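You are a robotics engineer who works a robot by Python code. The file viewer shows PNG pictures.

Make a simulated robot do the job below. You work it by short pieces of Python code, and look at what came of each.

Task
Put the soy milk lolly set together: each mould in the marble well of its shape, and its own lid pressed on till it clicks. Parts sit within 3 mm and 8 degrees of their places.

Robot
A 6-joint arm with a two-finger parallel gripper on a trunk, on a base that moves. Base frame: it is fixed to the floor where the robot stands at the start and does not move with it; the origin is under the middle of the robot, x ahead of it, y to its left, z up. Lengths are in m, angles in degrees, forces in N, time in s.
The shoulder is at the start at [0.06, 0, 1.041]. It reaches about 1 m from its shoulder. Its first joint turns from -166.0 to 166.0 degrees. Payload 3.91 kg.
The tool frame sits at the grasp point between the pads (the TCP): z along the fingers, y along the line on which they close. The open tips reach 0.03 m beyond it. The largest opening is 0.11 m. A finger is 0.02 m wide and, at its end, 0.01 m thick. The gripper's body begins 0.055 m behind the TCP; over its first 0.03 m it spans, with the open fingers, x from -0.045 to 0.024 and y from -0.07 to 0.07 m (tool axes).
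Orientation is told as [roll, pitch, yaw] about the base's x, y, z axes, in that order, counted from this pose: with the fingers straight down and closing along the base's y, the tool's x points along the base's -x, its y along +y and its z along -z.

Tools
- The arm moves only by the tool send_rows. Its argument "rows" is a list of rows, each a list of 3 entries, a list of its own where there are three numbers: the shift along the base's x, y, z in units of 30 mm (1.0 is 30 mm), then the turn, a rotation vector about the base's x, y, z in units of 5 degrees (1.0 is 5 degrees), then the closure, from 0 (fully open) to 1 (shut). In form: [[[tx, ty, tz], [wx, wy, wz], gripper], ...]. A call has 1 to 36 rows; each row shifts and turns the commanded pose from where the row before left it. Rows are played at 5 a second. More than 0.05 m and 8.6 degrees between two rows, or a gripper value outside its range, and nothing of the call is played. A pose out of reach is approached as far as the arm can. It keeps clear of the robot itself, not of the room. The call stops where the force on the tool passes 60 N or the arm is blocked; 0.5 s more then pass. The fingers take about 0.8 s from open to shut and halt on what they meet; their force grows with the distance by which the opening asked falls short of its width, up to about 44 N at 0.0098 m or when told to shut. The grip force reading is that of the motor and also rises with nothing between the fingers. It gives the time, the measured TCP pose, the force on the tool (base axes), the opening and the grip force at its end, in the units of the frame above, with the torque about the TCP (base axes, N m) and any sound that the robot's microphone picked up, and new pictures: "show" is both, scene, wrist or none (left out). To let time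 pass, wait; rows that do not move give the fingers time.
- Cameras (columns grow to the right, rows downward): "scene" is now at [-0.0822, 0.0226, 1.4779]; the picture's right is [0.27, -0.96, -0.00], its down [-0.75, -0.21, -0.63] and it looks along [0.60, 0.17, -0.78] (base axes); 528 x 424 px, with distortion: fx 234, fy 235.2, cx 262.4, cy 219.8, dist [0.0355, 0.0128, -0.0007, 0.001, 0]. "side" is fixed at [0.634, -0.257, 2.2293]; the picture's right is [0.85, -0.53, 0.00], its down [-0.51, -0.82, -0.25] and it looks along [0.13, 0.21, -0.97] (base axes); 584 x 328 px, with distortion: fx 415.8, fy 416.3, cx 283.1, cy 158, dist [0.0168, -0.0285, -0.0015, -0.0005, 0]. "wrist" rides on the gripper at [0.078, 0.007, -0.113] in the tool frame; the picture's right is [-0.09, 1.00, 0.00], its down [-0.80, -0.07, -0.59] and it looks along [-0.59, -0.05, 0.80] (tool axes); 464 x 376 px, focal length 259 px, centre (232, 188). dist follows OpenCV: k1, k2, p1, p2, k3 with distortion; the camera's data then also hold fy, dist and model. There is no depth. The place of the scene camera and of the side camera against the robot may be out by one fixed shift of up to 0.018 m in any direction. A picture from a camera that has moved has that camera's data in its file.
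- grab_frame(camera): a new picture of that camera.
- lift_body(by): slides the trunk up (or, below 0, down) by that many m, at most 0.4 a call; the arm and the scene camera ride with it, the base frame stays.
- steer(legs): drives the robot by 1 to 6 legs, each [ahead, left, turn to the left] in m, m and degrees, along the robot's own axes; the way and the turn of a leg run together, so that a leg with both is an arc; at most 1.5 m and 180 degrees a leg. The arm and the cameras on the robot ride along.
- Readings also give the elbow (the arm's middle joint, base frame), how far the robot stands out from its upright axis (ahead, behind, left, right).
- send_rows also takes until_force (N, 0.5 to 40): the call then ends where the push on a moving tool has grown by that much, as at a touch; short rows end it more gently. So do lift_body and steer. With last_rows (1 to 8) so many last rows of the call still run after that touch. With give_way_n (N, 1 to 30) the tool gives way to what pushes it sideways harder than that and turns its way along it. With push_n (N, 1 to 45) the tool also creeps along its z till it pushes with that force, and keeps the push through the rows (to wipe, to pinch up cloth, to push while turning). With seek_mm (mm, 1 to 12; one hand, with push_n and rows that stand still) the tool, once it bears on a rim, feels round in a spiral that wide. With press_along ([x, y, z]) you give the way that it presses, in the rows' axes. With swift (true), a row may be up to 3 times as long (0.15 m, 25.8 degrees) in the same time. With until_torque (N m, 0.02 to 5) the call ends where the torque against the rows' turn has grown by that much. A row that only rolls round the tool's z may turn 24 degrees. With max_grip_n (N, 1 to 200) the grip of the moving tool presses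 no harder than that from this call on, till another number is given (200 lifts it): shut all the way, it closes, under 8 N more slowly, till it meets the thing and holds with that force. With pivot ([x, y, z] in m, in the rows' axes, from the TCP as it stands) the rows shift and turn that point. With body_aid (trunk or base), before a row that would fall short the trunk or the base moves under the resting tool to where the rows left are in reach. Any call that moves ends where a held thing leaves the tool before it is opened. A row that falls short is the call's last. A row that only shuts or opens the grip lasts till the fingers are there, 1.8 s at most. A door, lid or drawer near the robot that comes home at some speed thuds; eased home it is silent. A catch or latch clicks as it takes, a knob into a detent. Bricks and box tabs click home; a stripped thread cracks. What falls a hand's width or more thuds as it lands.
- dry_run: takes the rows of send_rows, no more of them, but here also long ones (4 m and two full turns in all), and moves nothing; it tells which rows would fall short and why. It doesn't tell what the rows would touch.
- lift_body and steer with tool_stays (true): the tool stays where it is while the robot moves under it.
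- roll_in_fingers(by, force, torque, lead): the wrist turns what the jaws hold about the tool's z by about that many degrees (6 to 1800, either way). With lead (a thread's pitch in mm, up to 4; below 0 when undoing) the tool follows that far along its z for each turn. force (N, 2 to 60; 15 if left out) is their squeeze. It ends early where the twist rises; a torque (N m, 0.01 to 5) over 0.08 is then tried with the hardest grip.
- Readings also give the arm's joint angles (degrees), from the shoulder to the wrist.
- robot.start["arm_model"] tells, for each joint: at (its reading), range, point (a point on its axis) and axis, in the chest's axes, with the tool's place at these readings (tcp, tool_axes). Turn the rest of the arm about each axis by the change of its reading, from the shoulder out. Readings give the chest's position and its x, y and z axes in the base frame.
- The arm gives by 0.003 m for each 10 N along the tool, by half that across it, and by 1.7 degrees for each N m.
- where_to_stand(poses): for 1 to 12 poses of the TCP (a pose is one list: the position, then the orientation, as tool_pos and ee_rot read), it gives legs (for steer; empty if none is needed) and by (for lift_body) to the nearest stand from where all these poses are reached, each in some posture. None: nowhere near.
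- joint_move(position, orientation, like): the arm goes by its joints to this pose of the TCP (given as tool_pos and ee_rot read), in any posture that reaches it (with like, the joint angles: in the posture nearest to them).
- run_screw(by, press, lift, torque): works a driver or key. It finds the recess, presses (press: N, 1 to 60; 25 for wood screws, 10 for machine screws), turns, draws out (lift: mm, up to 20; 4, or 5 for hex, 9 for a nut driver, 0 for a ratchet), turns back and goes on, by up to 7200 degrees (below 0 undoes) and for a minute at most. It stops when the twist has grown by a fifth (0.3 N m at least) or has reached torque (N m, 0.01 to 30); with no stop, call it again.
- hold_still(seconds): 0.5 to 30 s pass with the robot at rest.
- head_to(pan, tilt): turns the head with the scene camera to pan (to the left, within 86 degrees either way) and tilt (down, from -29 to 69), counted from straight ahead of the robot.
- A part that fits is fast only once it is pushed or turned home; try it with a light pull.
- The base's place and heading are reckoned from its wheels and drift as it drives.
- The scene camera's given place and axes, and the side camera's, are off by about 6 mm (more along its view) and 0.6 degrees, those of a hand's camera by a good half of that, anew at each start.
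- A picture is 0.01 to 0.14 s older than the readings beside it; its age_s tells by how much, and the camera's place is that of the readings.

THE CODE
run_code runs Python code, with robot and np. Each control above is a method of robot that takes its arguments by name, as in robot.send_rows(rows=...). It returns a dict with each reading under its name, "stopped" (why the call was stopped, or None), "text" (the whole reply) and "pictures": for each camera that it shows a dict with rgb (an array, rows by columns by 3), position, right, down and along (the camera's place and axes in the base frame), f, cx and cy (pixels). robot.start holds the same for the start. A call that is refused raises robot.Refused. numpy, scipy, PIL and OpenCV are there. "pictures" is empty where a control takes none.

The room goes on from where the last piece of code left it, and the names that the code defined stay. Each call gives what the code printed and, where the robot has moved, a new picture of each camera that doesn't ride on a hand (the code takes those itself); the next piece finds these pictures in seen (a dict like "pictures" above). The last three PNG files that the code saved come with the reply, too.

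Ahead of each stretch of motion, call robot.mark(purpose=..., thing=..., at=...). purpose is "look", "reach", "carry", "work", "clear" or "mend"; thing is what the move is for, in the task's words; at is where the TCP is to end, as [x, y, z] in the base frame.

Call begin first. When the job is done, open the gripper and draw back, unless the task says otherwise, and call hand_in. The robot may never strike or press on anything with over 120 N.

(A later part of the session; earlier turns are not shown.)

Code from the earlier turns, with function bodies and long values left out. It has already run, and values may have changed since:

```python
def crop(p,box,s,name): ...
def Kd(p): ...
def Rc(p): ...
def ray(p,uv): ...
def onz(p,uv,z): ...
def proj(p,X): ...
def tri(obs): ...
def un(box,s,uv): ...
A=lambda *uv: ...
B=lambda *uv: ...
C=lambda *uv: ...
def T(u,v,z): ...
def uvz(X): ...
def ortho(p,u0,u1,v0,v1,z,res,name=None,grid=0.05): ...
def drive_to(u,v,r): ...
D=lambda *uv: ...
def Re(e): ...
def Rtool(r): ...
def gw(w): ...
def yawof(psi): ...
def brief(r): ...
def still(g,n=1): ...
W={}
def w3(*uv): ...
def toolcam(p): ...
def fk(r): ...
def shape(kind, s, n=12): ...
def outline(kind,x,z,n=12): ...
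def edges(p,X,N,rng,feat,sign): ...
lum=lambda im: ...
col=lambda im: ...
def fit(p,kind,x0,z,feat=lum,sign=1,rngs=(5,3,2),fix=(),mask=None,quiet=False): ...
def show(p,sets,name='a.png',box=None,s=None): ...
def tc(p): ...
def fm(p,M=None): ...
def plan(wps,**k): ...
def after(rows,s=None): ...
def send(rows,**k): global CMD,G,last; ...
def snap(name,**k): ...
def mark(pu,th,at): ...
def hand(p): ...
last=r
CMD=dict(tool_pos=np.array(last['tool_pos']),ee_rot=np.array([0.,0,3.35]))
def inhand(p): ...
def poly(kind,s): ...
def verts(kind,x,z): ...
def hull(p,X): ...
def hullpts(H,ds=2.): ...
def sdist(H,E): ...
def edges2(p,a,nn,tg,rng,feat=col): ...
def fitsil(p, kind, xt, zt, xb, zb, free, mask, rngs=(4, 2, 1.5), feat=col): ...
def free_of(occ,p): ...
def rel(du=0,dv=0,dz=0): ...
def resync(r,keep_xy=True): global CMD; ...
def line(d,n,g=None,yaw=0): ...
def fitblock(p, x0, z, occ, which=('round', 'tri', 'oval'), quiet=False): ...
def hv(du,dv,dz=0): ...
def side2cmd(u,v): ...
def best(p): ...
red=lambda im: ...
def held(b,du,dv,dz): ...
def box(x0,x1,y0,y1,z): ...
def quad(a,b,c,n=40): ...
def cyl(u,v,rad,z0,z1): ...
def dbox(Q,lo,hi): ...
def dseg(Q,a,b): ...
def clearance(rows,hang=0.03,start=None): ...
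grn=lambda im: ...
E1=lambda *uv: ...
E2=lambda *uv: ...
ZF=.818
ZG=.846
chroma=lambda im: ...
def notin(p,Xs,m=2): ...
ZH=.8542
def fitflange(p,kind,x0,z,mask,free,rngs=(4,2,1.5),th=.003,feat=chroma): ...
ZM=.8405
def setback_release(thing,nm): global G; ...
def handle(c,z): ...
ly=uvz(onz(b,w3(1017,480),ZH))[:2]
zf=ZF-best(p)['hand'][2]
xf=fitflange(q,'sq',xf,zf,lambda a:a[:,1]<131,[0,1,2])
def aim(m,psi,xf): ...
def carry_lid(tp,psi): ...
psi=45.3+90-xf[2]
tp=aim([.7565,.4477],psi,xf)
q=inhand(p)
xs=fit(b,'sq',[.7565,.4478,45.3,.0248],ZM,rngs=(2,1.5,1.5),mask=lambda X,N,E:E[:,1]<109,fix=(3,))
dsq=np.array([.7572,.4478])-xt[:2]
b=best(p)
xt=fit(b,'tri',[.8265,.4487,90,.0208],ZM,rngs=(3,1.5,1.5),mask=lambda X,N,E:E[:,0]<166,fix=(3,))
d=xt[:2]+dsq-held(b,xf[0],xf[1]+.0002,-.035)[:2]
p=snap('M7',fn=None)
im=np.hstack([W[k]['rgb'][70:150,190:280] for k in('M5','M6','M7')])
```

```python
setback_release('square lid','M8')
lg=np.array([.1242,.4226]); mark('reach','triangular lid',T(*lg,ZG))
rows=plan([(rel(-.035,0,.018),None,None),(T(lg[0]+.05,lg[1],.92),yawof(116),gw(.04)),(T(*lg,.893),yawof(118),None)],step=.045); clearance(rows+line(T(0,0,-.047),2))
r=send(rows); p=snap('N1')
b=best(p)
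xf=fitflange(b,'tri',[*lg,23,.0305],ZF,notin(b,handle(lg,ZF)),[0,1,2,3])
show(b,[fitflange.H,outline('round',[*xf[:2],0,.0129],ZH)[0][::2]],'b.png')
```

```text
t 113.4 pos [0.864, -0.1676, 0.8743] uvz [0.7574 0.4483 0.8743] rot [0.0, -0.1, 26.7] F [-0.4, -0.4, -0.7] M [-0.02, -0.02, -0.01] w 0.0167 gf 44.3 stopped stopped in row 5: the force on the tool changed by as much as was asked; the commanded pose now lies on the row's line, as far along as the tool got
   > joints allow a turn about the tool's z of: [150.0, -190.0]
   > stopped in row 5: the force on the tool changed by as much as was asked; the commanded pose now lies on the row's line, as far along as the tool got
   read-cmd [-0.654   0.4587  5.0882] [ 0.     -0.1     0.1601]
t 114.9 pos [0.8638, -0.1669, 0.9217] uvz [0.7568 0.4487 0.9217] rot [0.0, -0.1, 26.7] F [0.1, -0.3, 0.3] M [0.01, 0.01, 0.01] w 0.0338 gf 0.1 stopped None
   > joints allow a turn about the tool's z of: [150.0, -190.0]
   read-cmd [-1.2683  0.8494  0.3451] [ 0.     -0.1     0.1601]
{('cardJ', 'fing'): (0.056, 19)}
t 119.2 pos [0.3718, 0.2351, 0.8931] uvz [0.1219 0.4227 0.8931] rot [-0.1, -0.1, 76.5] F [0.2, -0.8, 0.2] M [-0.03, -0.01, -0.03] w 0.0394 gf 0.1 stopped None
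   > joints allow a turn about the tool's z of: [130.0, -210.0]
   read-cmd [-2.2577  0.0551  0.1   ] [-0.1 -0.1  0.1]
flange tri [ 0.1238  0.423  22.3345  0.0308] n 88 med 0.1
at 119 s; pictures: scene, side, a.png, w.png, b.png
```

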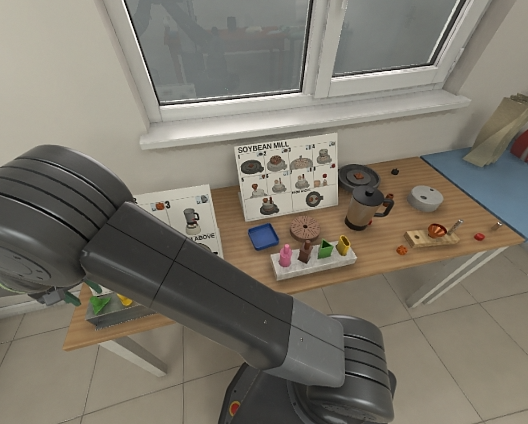

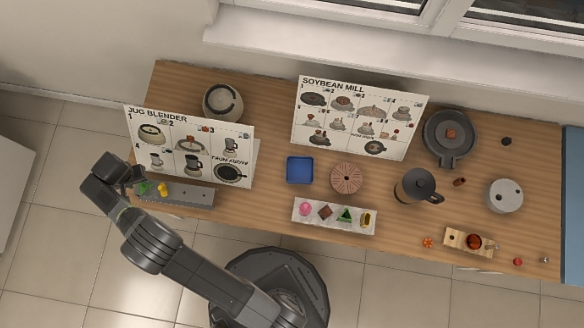

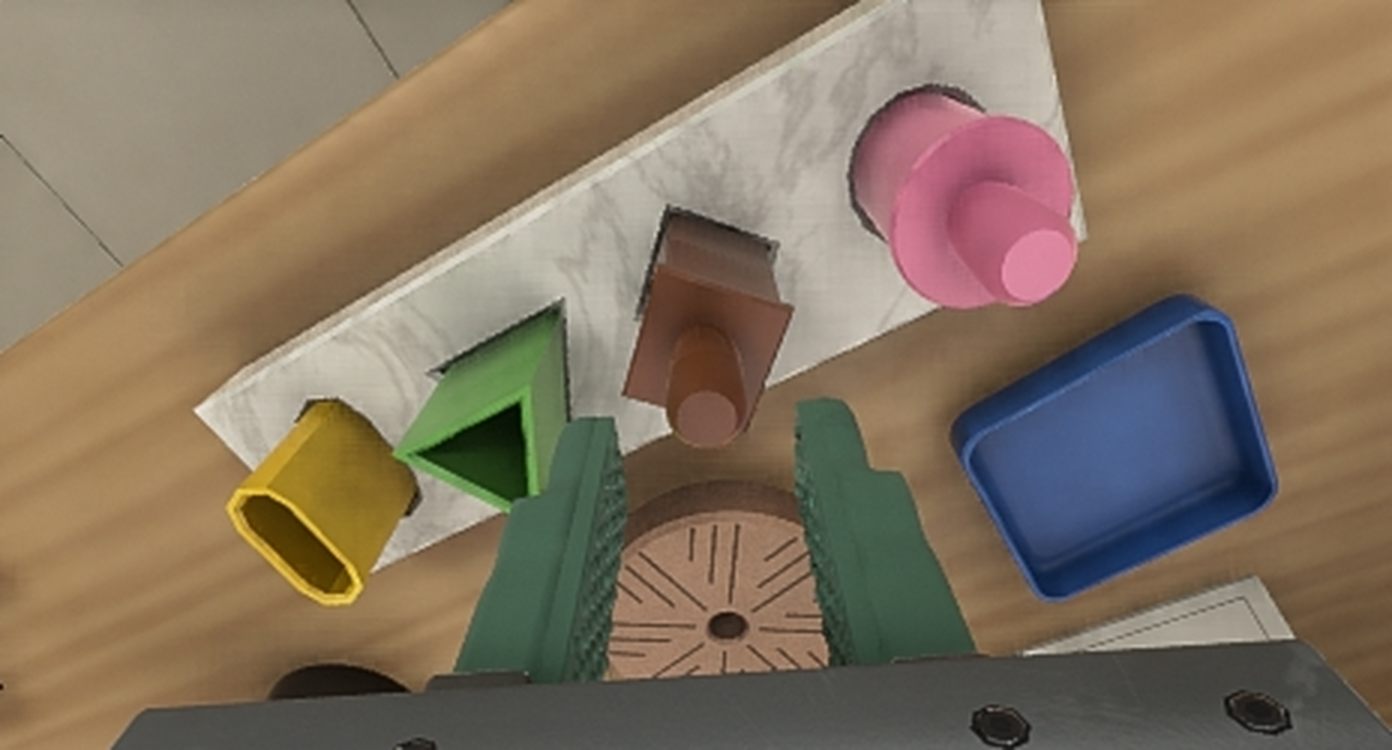

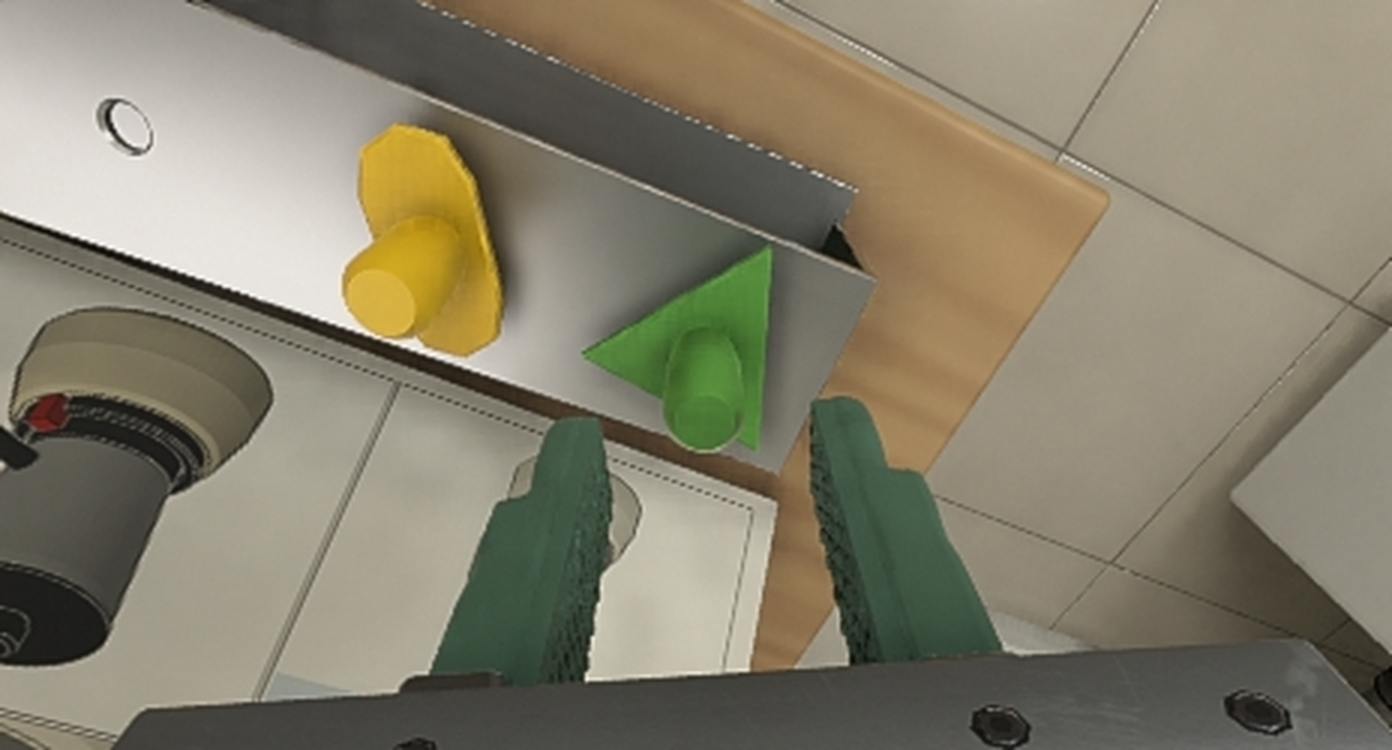

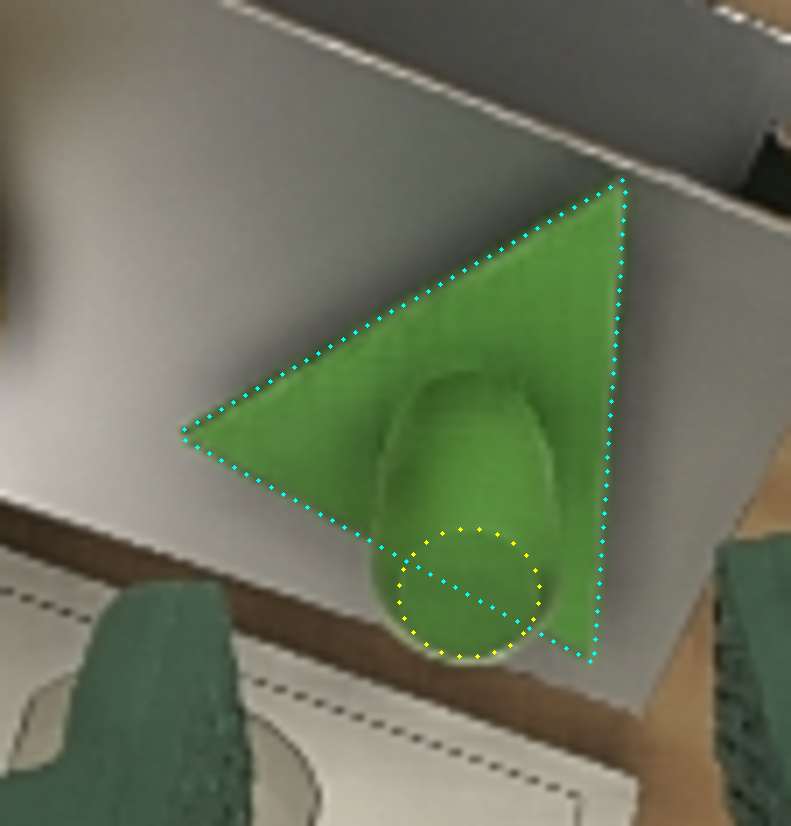

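```python
xfy=fitflange(b,'oval',[*ly,118.6,.0254,.0499],ZF,notin(b,handle(ly,ZF)),[0,1,2,3,4])
r=send(plan([(T(.1241,.4230,ZG),None,None)],step=.022,ramp=2)); p=snap('N2')
q=inhand(p); xf=fitflange(q,'tri',[0,0,114.3,.0306],-.0285,lambda a:a[:,1]<131,[0,1,2])
assert np.hypot(*xf[:2])<.0025 and abs(xf[2]-114.3)<2
r=send(still(1.0),max_grip_n=42); p=snap('N3',fn='b.png')
q=inhand(p); zf=ZF-best(p)['hand'][2]; print(zf)
xf=fitflange(q,'tri',xf,zf,lambda a:a[:,1]<131,[0,1,2])
assert np.hypot(*xf[:2])<.0025 and abs(xf[2]-114.3)<5 and .015<r['gripper_width']<.018
psi=90.05+90-xf[2]; tp=aim([.8268,.4485],psi,xf); mark('carry','triangular lid',T(*tp,.874))
r=send(carry_lid(tp,psi)); p=snap('N4')
q=inhand(p); xf2=fitflange(q,'tri',xf,zf,lambda a:a[:,1]<131,[0,1,2],rngs=(2,1.5),feat=col)
b=best(p); Hl=hull(q,verts('tri',[*xf[:3],.034],zf-.002)).astype(np.float32)
xt=fit(b,'tri',[.8268,.4487,90,.0209],ZM,rngs=(2,1.5,1.5),mask=free_of(Hl,b),fix=(3,))
xo=fit(b,'oval',[.897,.4483,90.2,.0155,.0398],ZM,rngs=(2,1.5,1.5))
print(held(b,xf[0],xf[1]+.0003,-.035),b['e'],b['e'][2]+41.6-90+xf[2])
show(b,[outline('oval',xo,ZM)[0],fitflange.H,outline('tri',xt,ZM)[0]])
```

```text
flange oval [  0.1919   0.424  118.7207   0.0256   0.0501] n 78 med 0.21
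t 120.3 pos [0.3737, 0.2356, 0.8451] uvz [0.123  0.4243 0.8451] rot [-0.2, 0.0, 76.5] F [-0.3, 0.6, -0.4] M [0.0, 0.01, -0.02] w 0.0394 gf 0.1 stopped None
   > joints allow a turn about the tool's z of: [130.0, -210.0]
   read-cmd [-1.0689  1.2905 -0.9   ] [-0.2  0.   0.1]
flange tri [ -0.0019  -0.0004 115.0968   0.0306] n 45 med 0.1
t 121.1 pos [0.3739, 0.2364, 0.8458] uvz [0.1226 0.425  0.8458] rot [-0.2, 0.0, 76.5] F [0.5, 0.5, -0.4] M [0.04, 0.0, 0.01] w 0.0165 gf 43.8 stopped None
   > mean force: [-0.1, -0.02, 0.17]
   > joints allow a turn about the tool's z of: [130.0, -210.0]
   read-cmd [-1.4505  2.0215 -0.2   ] [-0.2  0.   0.1]
-0.027689871765669727
flange tri [ -0.0003  -0.001  114.22     0.0306] n 45 med 0.1
{('cardJ', 'fing'): (0.026, 0)}
[(0.124, 0.423, 0.86), (0.124, 0.423, 0.887), (0.124, 0.423, 0.928), (0.138, 0.423, 0.961), (0.174, 0.423, 0.98), (0.212, 0.423, 0.994), (0.252, 0.425, 0.996), (0.294, 0.427, 0.996), (0.335, 0.429, 0.997), (0.376, 0.43, 0.997), (0.417, 0.432, 0.997), (0.458, 0.434, 0.998), (0.499, 0.436, 0.998), (0.54, 0.438, 0.999), (0.581, 0.439, 0.999), (0.622, 0.441, 1.0), (0.664, 0.443, 1.0), (0.705, 0.445, 1.001), (0.746, 0.447, 1.001), (0.787, 0.448, 1.001), (0.819, 0.449, 0.983), (0.827, 0.449, 0.958), (0.827, 0.449, 0.945)]
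t 126.9 pos [0.9156, -0.2115, 0.9447] uvz [0.8251 0.4497 0.9447] rot [-0.2, 0.0, 24.4] F [-0.4, -0.2, -0.3] M [0.01, -0.04, -0.03] w 0.0165 gf 44.1 stopped None
   > joints allow a turn about the tool's z of: [160.0, -180.0]
   read-cmd [-2.2053  0.7174 -0.3   ] [-0.2   0.    0.17]
flange tri [ -0.0004  -0.0012 114.4289   0.0306] n 46 med 0.11
tri z 0.8405 x [ 0.8276  0.4499 89.5876  0.0209] n 26 med 0.11
oval z 0.8405 x [ 0.8983  0.4489 90.276   0.0157  0.0402] n 48 med 0.12
[0.8261 0.4487 0.9101] [-0.1986 -0.0379 24.454 ] 90.27398844322143
at 127 s; pictures: scene, side, b.png, w.png, a.png
```

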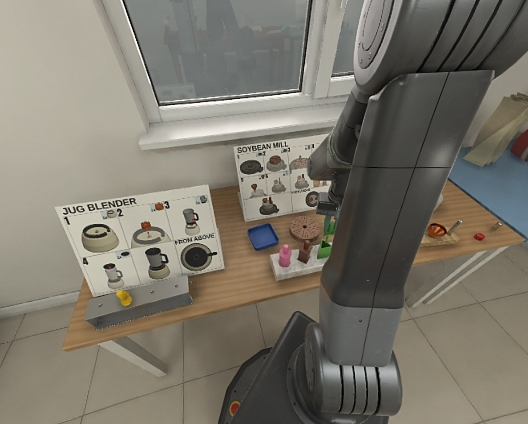

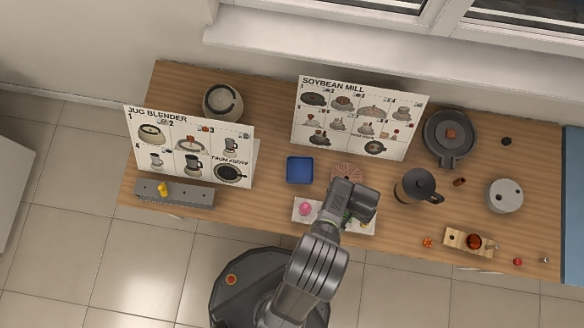

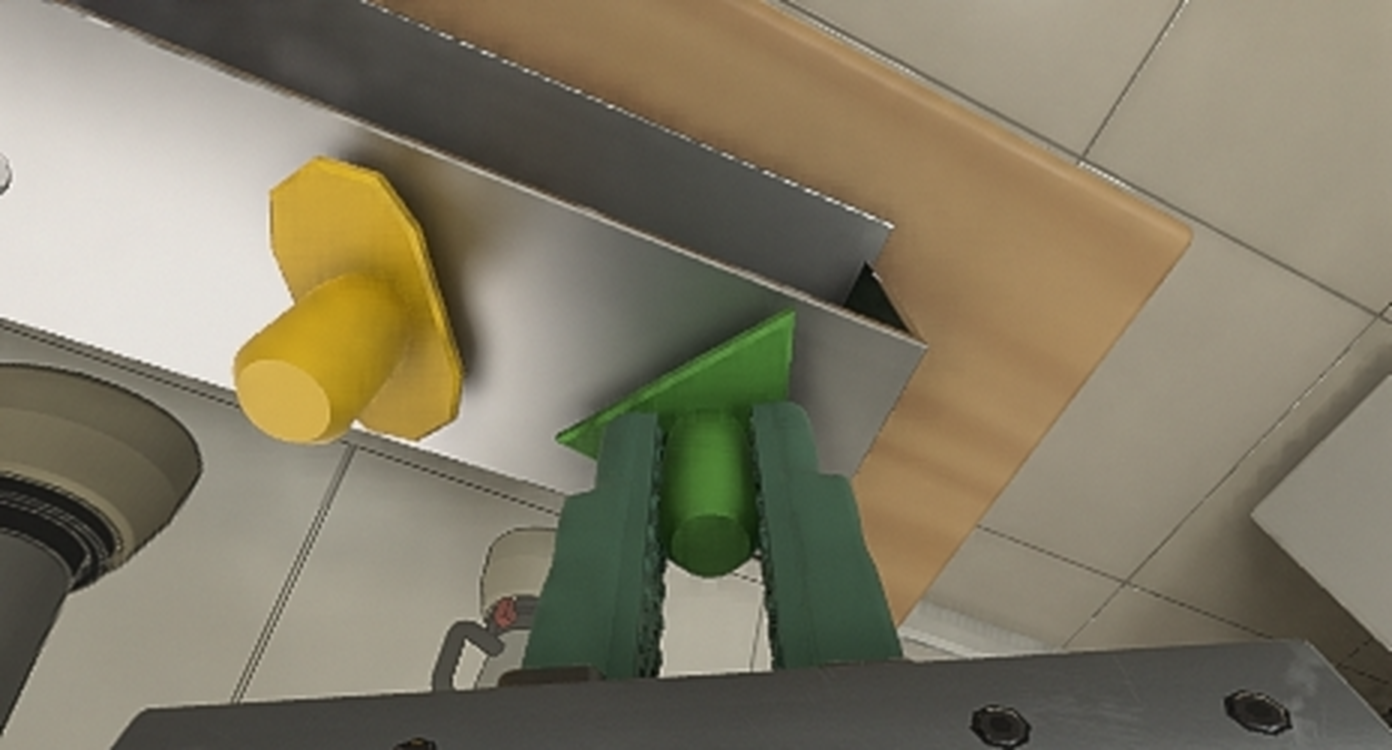

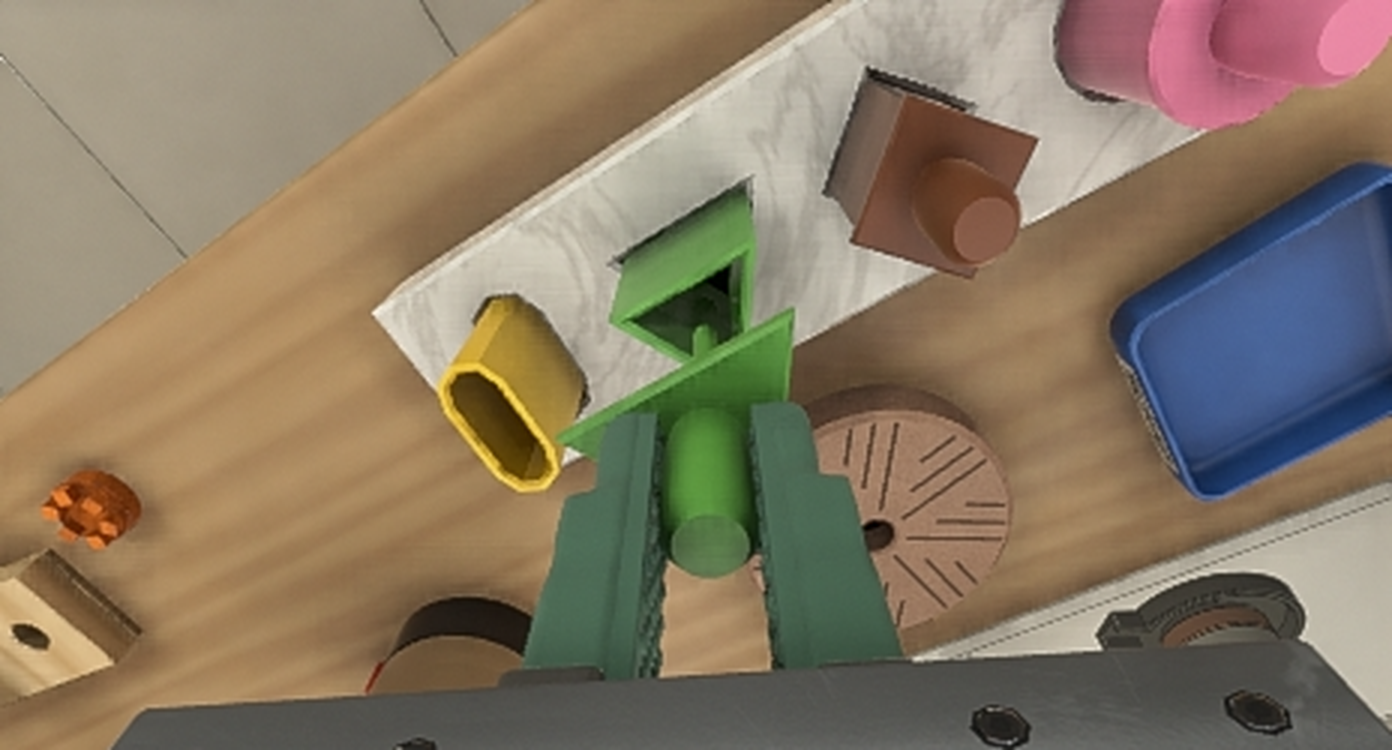

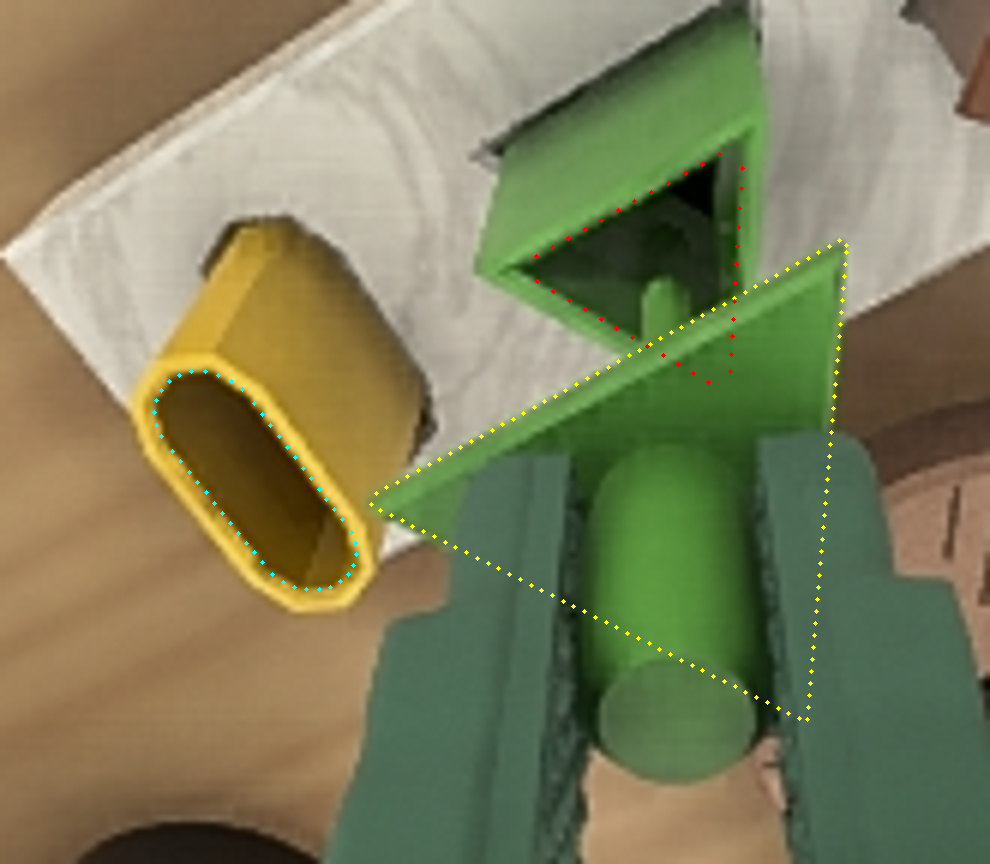

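```python
ds=[]
for k in('y7','M4','M5'):
    bb=best(W[k]); a=fit(bb,'tri',[.8268,.4487,90,.0209],ZM,rngs=(2,1.5,1.5)); c=fit(bb,'oval',[.8972,.4483,90.2,.0155,.0398],ZM,rngs=(2,1.5,1.5)); ds.append(a[:2]-c[:2])
dto=np.mean(ds,0); print(ds)
r=send(plan([(rel(.0009,.0003,-.058),CMD['ee_rot'][2]-.2,None)],step=.02,ramp=2)); p=snap('N5',fn='a.png')
b=best(p); xo=fit(b,'oval',[.8975,.4485,90.2,.0155,.0398],ZM,rngs=(2,1.5,1.5))
d=xo[:2]+dto-held(b,xf[0],xf[1]+.0004,-.035)[:2]; print(d,b['e'])
assert np.hypot(*d)<.0015
mark('work','triangular lid',rel(0,0,-.013))
r=send(line(T(d[0]*.3,d[1]*.3,-.008),2)+line(T(0,0,-.018),9),until_force=25); p=snap('N6')
```

```text
tri z 0.8405 x [ 0.8276  0.4498 90.1133  0.0207] n 36 med 0.07
oval z 0.8405 x [ 0.8981  0.449  90.1925  0.0156  0.0399] n 48 med 0.2
tri z 0.8405 x [ 0.8264  0.4486 90.2319  0.021 ] n 36 med 0.1
oval z 0.8405 x [ 0.8971  0.4475 90.0961  0.0154  0.0398] n 48 med 0.1
tri z 0.8405 x [ 0.8271  0.4489 90.2178  0.0209] n 36 med 0.1
oval z 0.8405 x [ 0.8977  0.4481 89.8289  0.0152  0.0395] n 48 med 0.1
[array([-0.0705,  0.0008]), array([-0.0707,  0.001 ]), array([-0.0706,  0.0009])]
t 128.2 pos [0.9163, -0.2136, 0.8869] uvz [0.827  0.4486 0.8869] rot [-0.1, -0.3, 24.0] F [0.2, -0.3, -0.7] M [0.02, -0.03, -0.02] w 0.0165 gf 44.2 stopped None
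   > joints allow a turn about the tool's z of: [160.0, -180.0]
   read-cmd [-1.1876 -0.6882 -0.1   ] [-0.1  -0.3  -0.03]
oval z 0.8405 x [ 0.8978  0.4485 90.0404  0.0156  0.0399] n 48 med 0.1
[-0.0003  0.0003] [-0.1772 -0.3146 24.0102]
t 130.9 pos [0.9165, -0.2112, 0.8732] uvz [0.8256 0.4506 0.8732] rot [-0.2, -0.4, 24.0] F [0.6, -0.5, 4.3] M [0.0, -0.02, 0.02] w 0.0165 gf 44.4 stopped stopped in row 11: the force on the tool changed by as much as was asked; the commanded pose now lies on the row's line, as far along as the tool got
   > joints allow a turn about the tool's z of: [160.0, -180.0]
   > heard: snap
   > stopped in row 11: the force on the tool changed by as much as was asked; the commanded pose now lies on the row's line, as far along as the tool got
   read-cmd [-2.5289  1.1387 12.2   ] [-0.2  -0.4  -0.03]
at 131 s; pictures: scene, side, a.png, w.png
```

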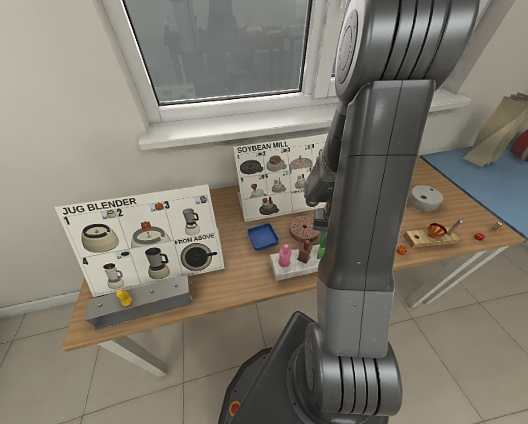

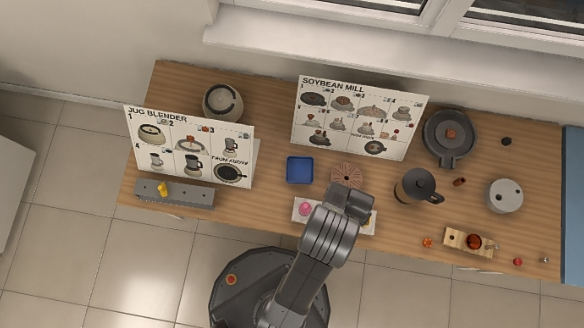

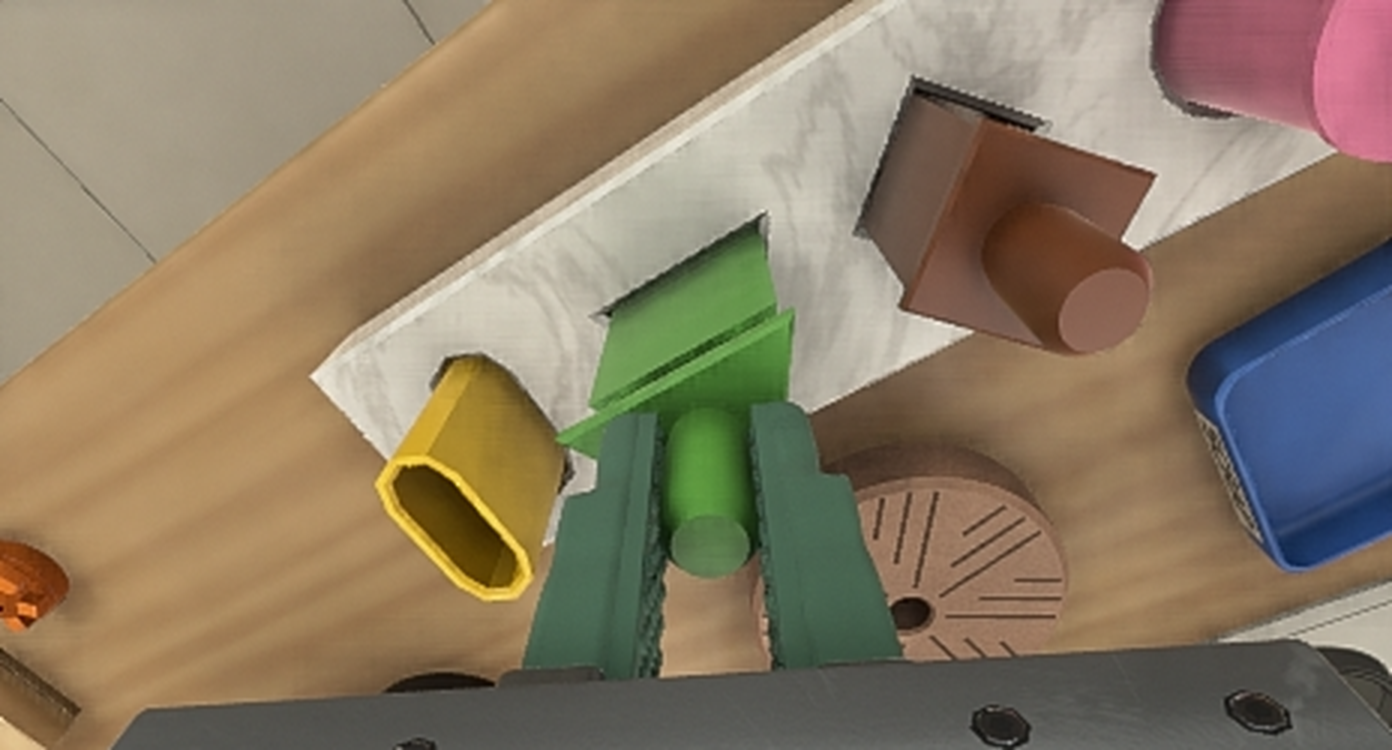

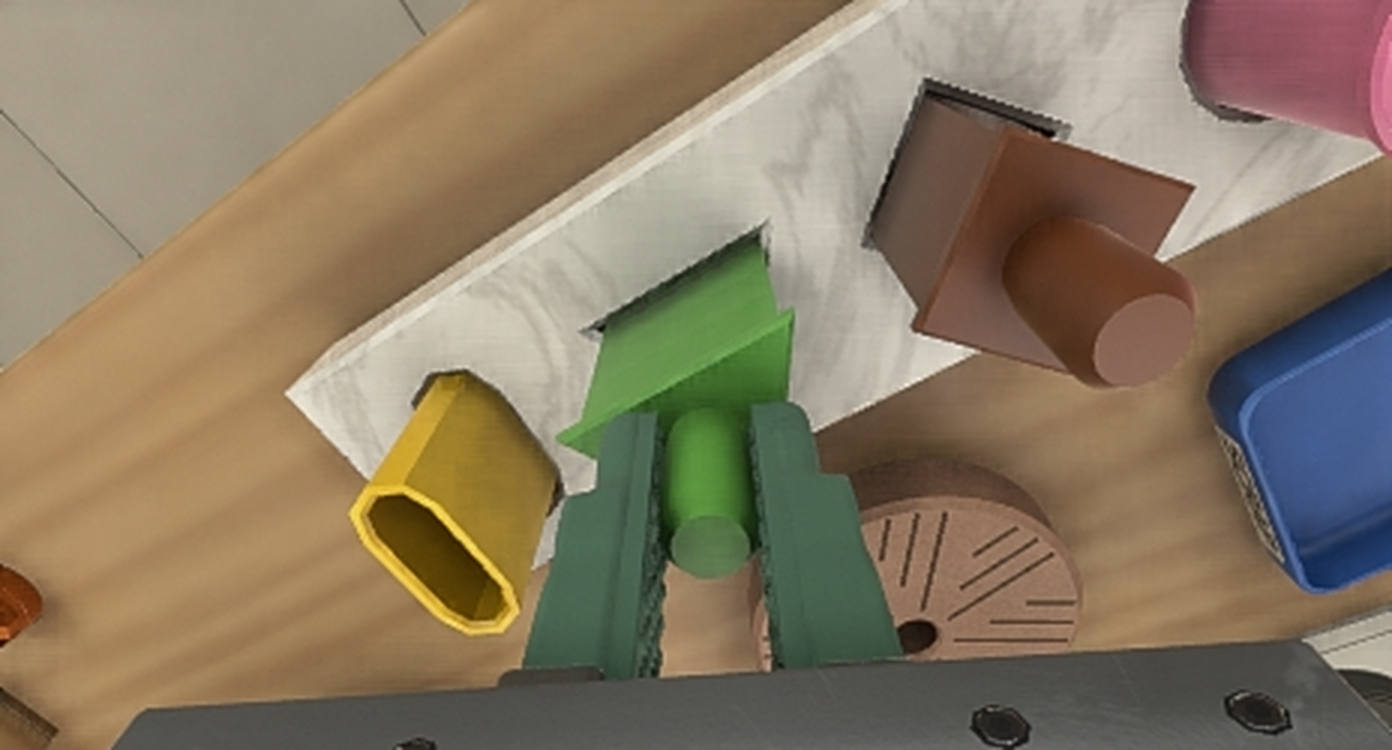

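```python
resync(last); zseat=CMD['tool_pos'][2]
r=send(line([0,0,.009],3),until_force=8); p=snap('N7',fn=None)
im=np.hstack([W[k]['rgb'][70:150,183:273] for k in('N5','N6','N7')]); crop(im,(0,0,270,80),5,'a.png')
```

```text
t 131.9 pos [0.9167, -0.2127, 0.8801] uvz [0.8267 0.4496 0.8801] rot [-0.2, -0.3, 24.0] F [0.3, 0.7, -0.3] M [0.01, -0.02, 0.0] w 0.0165 gf 43.9 stopped None
   > joints allow a turn about the tool's z of: [160.0, -180.0]
   read-cmd [-1.3835  0.1498 -2.3594] [-0.2  -0.3  -0.03]
at 132 s; pictures: scene, side, a.png
```

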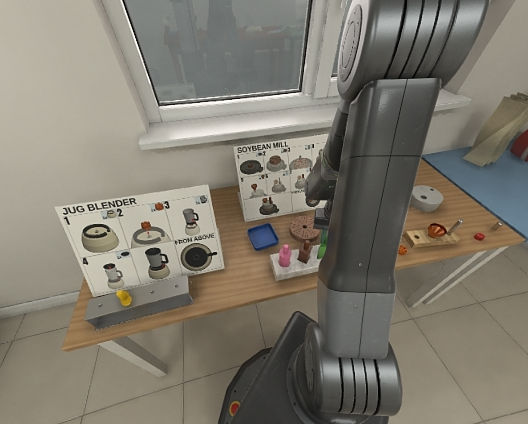

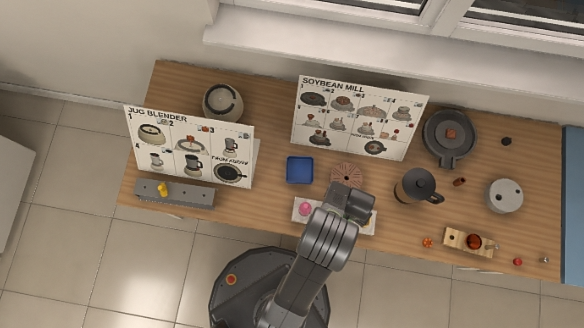

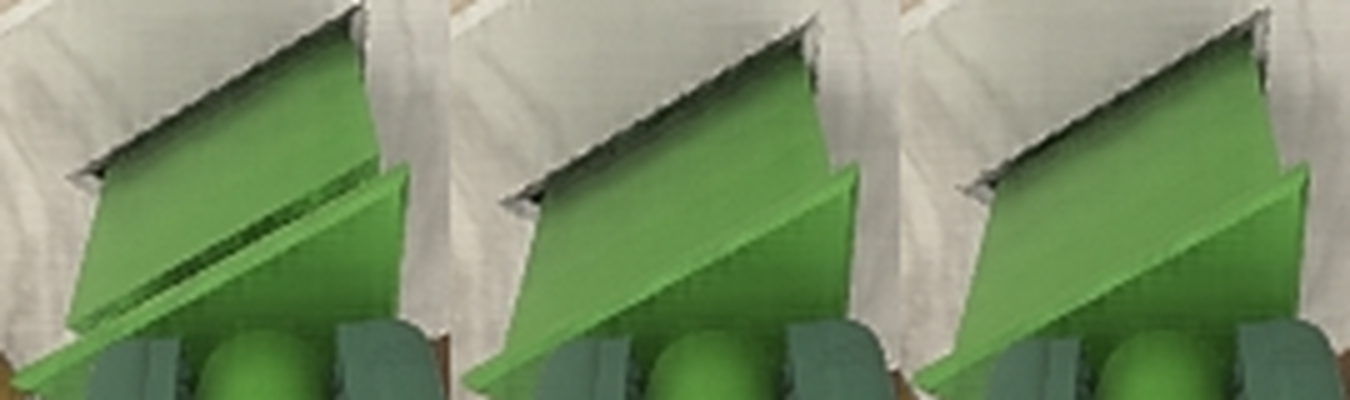

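```python
setback_release('triangular lid','N8')
ly=np.array([.1915,.4236]); mark('reach','oval lid',T(*ly,ZG))
rows=plan([(rel(-.035,0,.02),None,None),(T(ly[0]+.05,ly[1],.92),yawof(104),gw(.04)),(T(*ly,.893),yawof(105),None)],step=.045); clearance(rows+line(T(0,0,-.047),2))
r=send(rows); p=snap('O1')
b=best(p)
xf=fitflange(b,'oval',[*ly,118.7,.0255,.05],ZF,notin(b,handle(ly,ZF)),[0,1,2,3,4])
show(b,[fitflange.H,outline('round',[*xf[:2],0,.0129],ZH)[0][::2]],'b.png')
```

```text
t 133.4 pos [0.916, -0.2126, 0.8734] uvz [0.8261 0.4492 0.8734] rot [-0.2, -0.3, 24.0] F [-0.8, -0.7, -0.9] M [-0.03, 0.0, 0.01] w 0.0165 gf 43.7 stopped stopped in row 5: the force on the tool changed by as much as was asked; the commanded pose now lies on the row's line, as far along as the tool got
   > joints allow a turn about the tool's z of: [160.0, -180.0]
   > stopped in row 5: the force on the tool changed by as much as was asked; the commanded pose now lies on the row's line, as far along as the tool got
   read-cmd [-1.9733 -0.2402  4.9406] [-0.2  -0.3  -0.03]
t 135.2 pos [0.9147, -0.213, 0.9191] uvz [0.8254 0.448  0.9191] rot [-0.2, -0.2, 24.0] F [-0.3, 0.8, 0.4] M [0.0, -0.02, -0.01] w 0.0336 gf 0.1 stopped None
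   > joints allow a turn about the tool's z of: [160.0, -180.0]
   read-cmd [-2.6799 -1.4024 -1.3958] [-0.2  -0.2  -0.03]
{}
t 139.7 pos [0.4216, 0.1912, 0.8929] uvz [0.1883 0.4229 0.8929] rot [0.0, -0.3, 63.3] F [0.1, -0.7, 0.6] M [0.02, 0.01, 0.02] w 0.0398 gf 0.0 stopped None
   > joints allow a turn about the tool's z of: [120.0, -220.0]
   read-cmd [-3.171  -0.7097 -0.1   ] [ 0.  -0.3 -0.1]
flange oval [  0.1917   0.4238 119.3819   0.0256   0.05  ] n 61 med 0.13
at 140 s; pictures: scene, side, a.png, w.png, b.png
```

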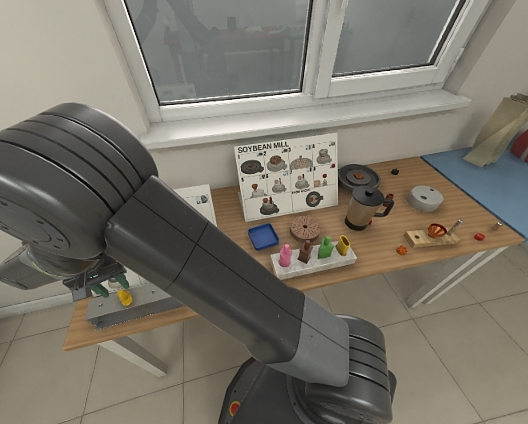

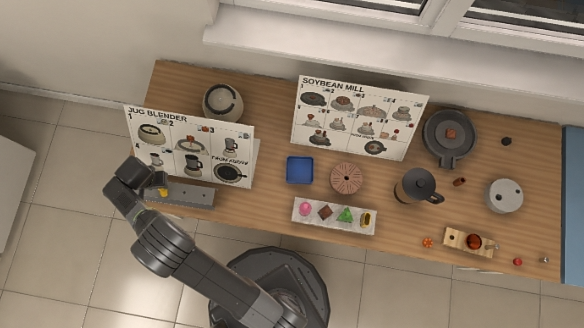

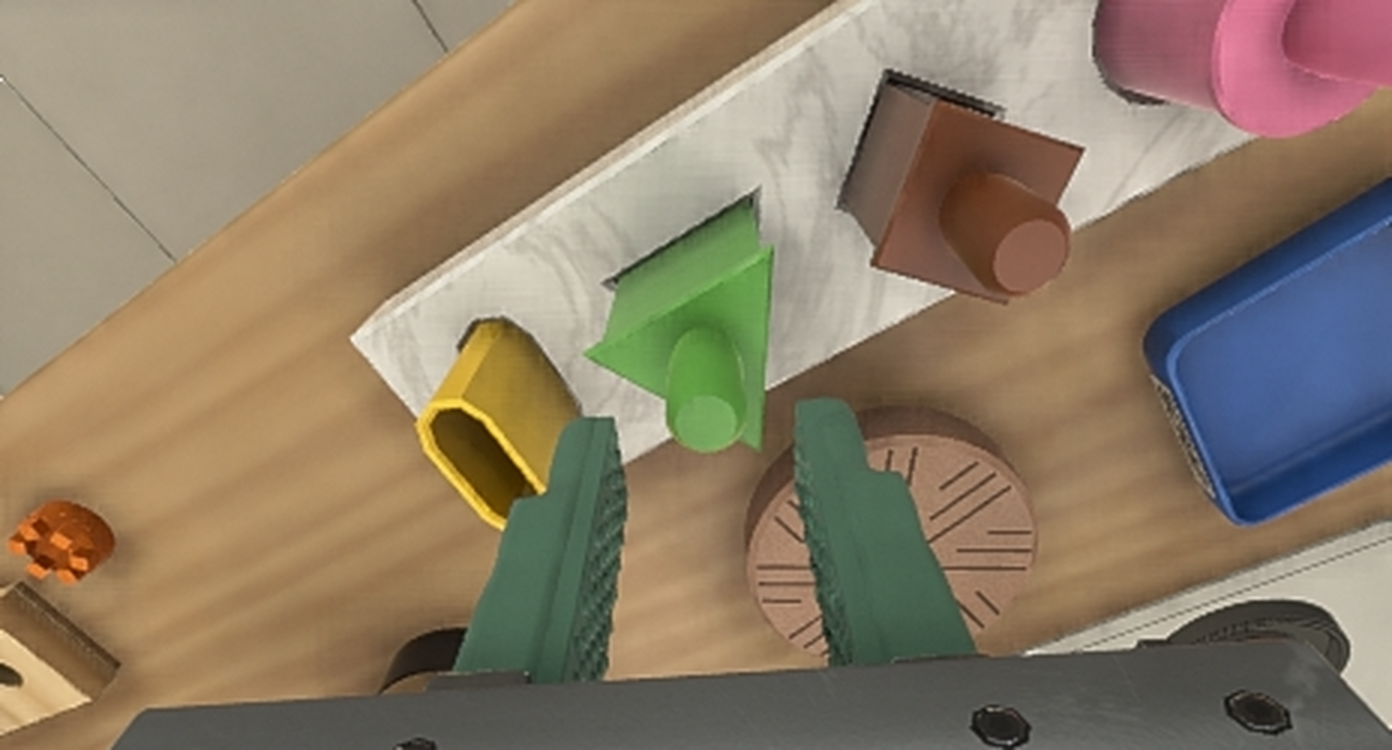

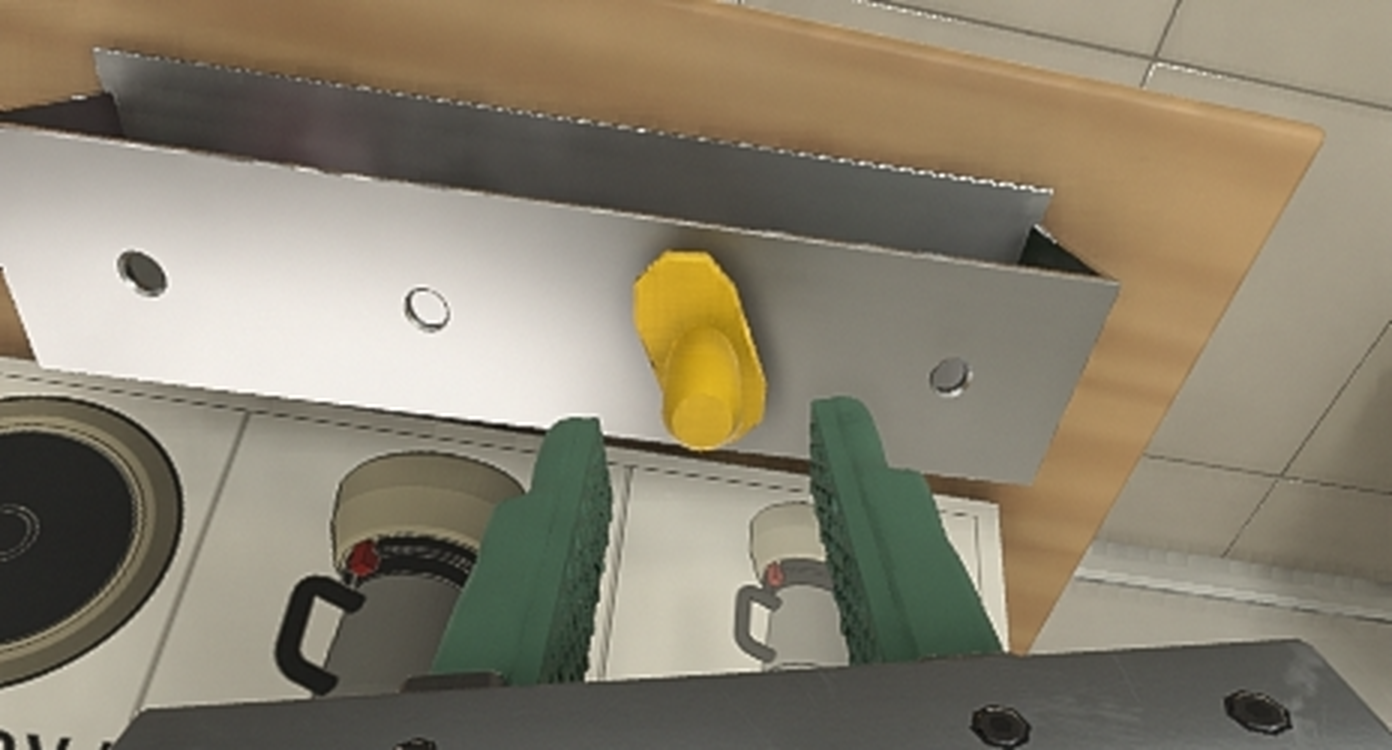

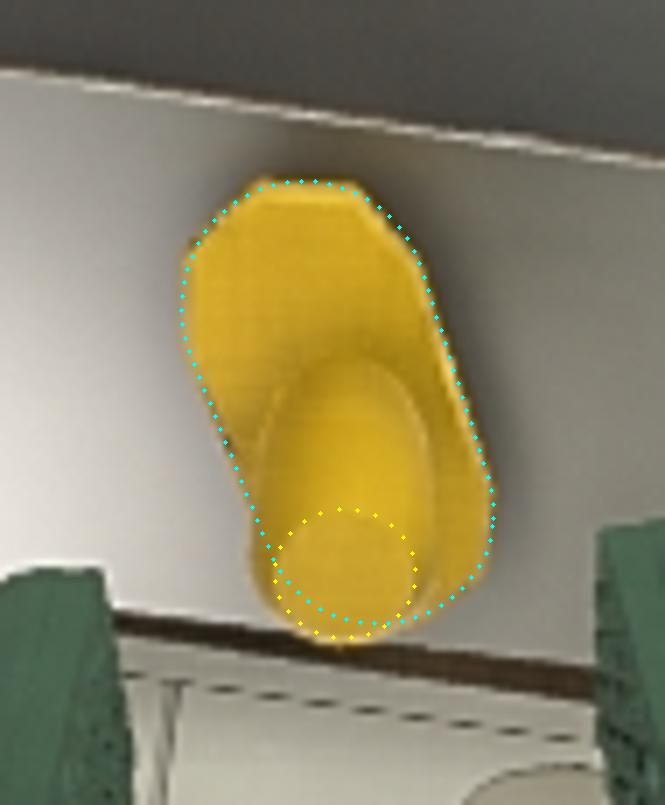

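```python
_poly=poly
def poly(kind,s):
    if kind!='ov10': return _poly(kind,s)
    a=np.linspace(-np.pi/2,np.pi/2,5); h=np.c_[np.cos(a)*s[0]/2+(s[1]-s[0])/2,np.sin(a)*s[0]/2]; return np.r_[h,-h]
xs10=fitflange(b,'ov10',[*xf[:3],.0257,.051],ZF,notin(b,handle(ly,ZF)),[0,1,2,3,4])
r=send(plan([(T(.1927,.4241,ZG),None,None)],step=.022,ramp=2)); p=snap('O2')
q=inhand(p); m2=notin(q,handle([0,0],-.028)); xf=fitflange(q,'ov10',[0,0,104.2,*xs10[3:]],-.028,m2,[0,1,2,3,4])
assert np.hypot(*xf[:2])<.0025 and abs(xf[2]-104.2)<2
r=send(still(1.0),max_grip_n=42); p=snap('O3',fn='b.png')
q=inhand(p); zf=ZF-best(p)['hand'][2]; print(zf)
xf=fitflange(q,'ov10',xf,zf,lambda a:a[:,1]<132,[0,1,2])
assert np.hypot(*xf[:2])<.0025 and abs(xf[2]-104.2)<5 and .015<r['gripper_width']<.018
psi=90.1+90-xf[2]; tp=aim([.8984,.4485],psi,xf); mark('carry','oval lid',T(*tp,.874))
r=send(carry_lid(tp,psi)); p=snap('O4')
q=inhand(p); xf2=fitflange(q,'ov10',xf,zf,lambda a:a[:,1]<132,[0,1,2],rngs=(1.5,1.5),feat=col)
b=best(p); Hl=hull(q,verts('ov10',[*xf[:3],.029,.054],zf-.002)).astype(np.float32)
xo=fit(b,'oval',[.8977,.4484,90.1,.0155,.0398],ZM,rngs=(2,1.5,1.5),mask=free_of(Hl,b),fix=(2,3,4))
print(held(b,xf[0],xf[1]+.0003,-.035),b['e'],b['e'][2]+41.6-90+xf[2])
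show(b,[outline('oval',xo,ZM)[0],fitflange.H])
```

```text
flange ov10 [  0.1917   0.4238 119.7307   0.0257   0.0516] n 62 med 0.08
t 140.8 pos [0.4244, 0.1906, 0.8456] uvz [0.1908 0.4243 0.8456] rot [-0.1, -0.3, 63.3] F [0.2, 0.6, 0.1] M [0.01, 0.03, 0.01] w 0.0398 gf 0.1 stopped None
   > joints allow a turn about the tool's z of: [120.0, -220.0]
   read-cmd [-1.8788  0.2006 -0.4   ] [-0.1 -0.3 -0.1]
flange ov10 [ -0.0005   0.0002 104.1062   0.0257   0.0521] n 75 med 0.17
t 141.7 pos [0.4242, 0.1906, 0.8459] uvz [0.1907 0.4242 0.8459] rot [-0.2, -0.1, 63.4] F [-0.5, 0.0, 0.5] M [-0.01, -0.01, 0.01] w 0.0169 gf 43.7 stopped None
   > mean force: [-0.16, 0.01, 0.32]
   > joints allow a turn about the tool's z of: [120.0, -220.0]
   read-cmd [-2.0284  0.0678 -0.1   ] [-0.2 -0.1  0. ]
-0.02802381806518428
flange ov10 [ -0.0004   0.0003 104.8741   0.0257   0.0521] n 39 med 0.19
{('cardJ', 'fing'): (0.034, 0)}
[(0.193, 0.424, 0.86), (0.193, 0.424, 0.887), (0.193, 0.424, 0.928), (0.207, 0.424, 0.961), (0.243, 0.424, 0.98), (0.281, 0.425, 0.994), (0.322, 0.426, 0.996), (0.363, 0.428, 0.996), (0.404, 0.429, 0.997), (0.446, 0.431, 0.997), (0.487, 0.433, 0.997), (0.528, 0.434, 0.998), (0.569, 0.436, 0.998), (0.61, 0.437, 0.999), (0.652, 0.439, 0.999), (0.693, 0.441, 1.0), (0.734, 0.442, 1.0), (0.775, 0.444, 1.001), (0.817, 0.446, 1.001), (0.858, 0.447, 1.001), (0.89, 0.448, 0.983), (0.898, 0.448, 0.959), (0.899, 0.448, 0.945)]
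t 147.3 pos [0.9675, -0.2596, 0.9455] uvz [0.8958 0.4482 0.9455] rot [-0.1, -0.1, 33.9] F [-0.7, 0.6, -0.1] M [0.01, 0.01, -0.01] w 0.0169 gf 43.9 stopped None
   > joints allow a turn about the tool's z of: [180.0, -160.0]
   read-cmd [-2.8003  0.4468  0.5   ] [-0.1    -0.1     0.2741]
flange ov10 [ -0.0003   0.0003 104.7172   0.0257   0.0521] n 39 med 0.22
oval z 0.8405 x [ 0.898   0.4486 90.1     0.0155  0.0398] n 29 med 0.28
[0.8977 0.4489 0.9102] [-0.1684 -0.0052 33.8809] 90.35499188077947
at 147 s; pictures: scene, side, b.png, w.png, a.png
```

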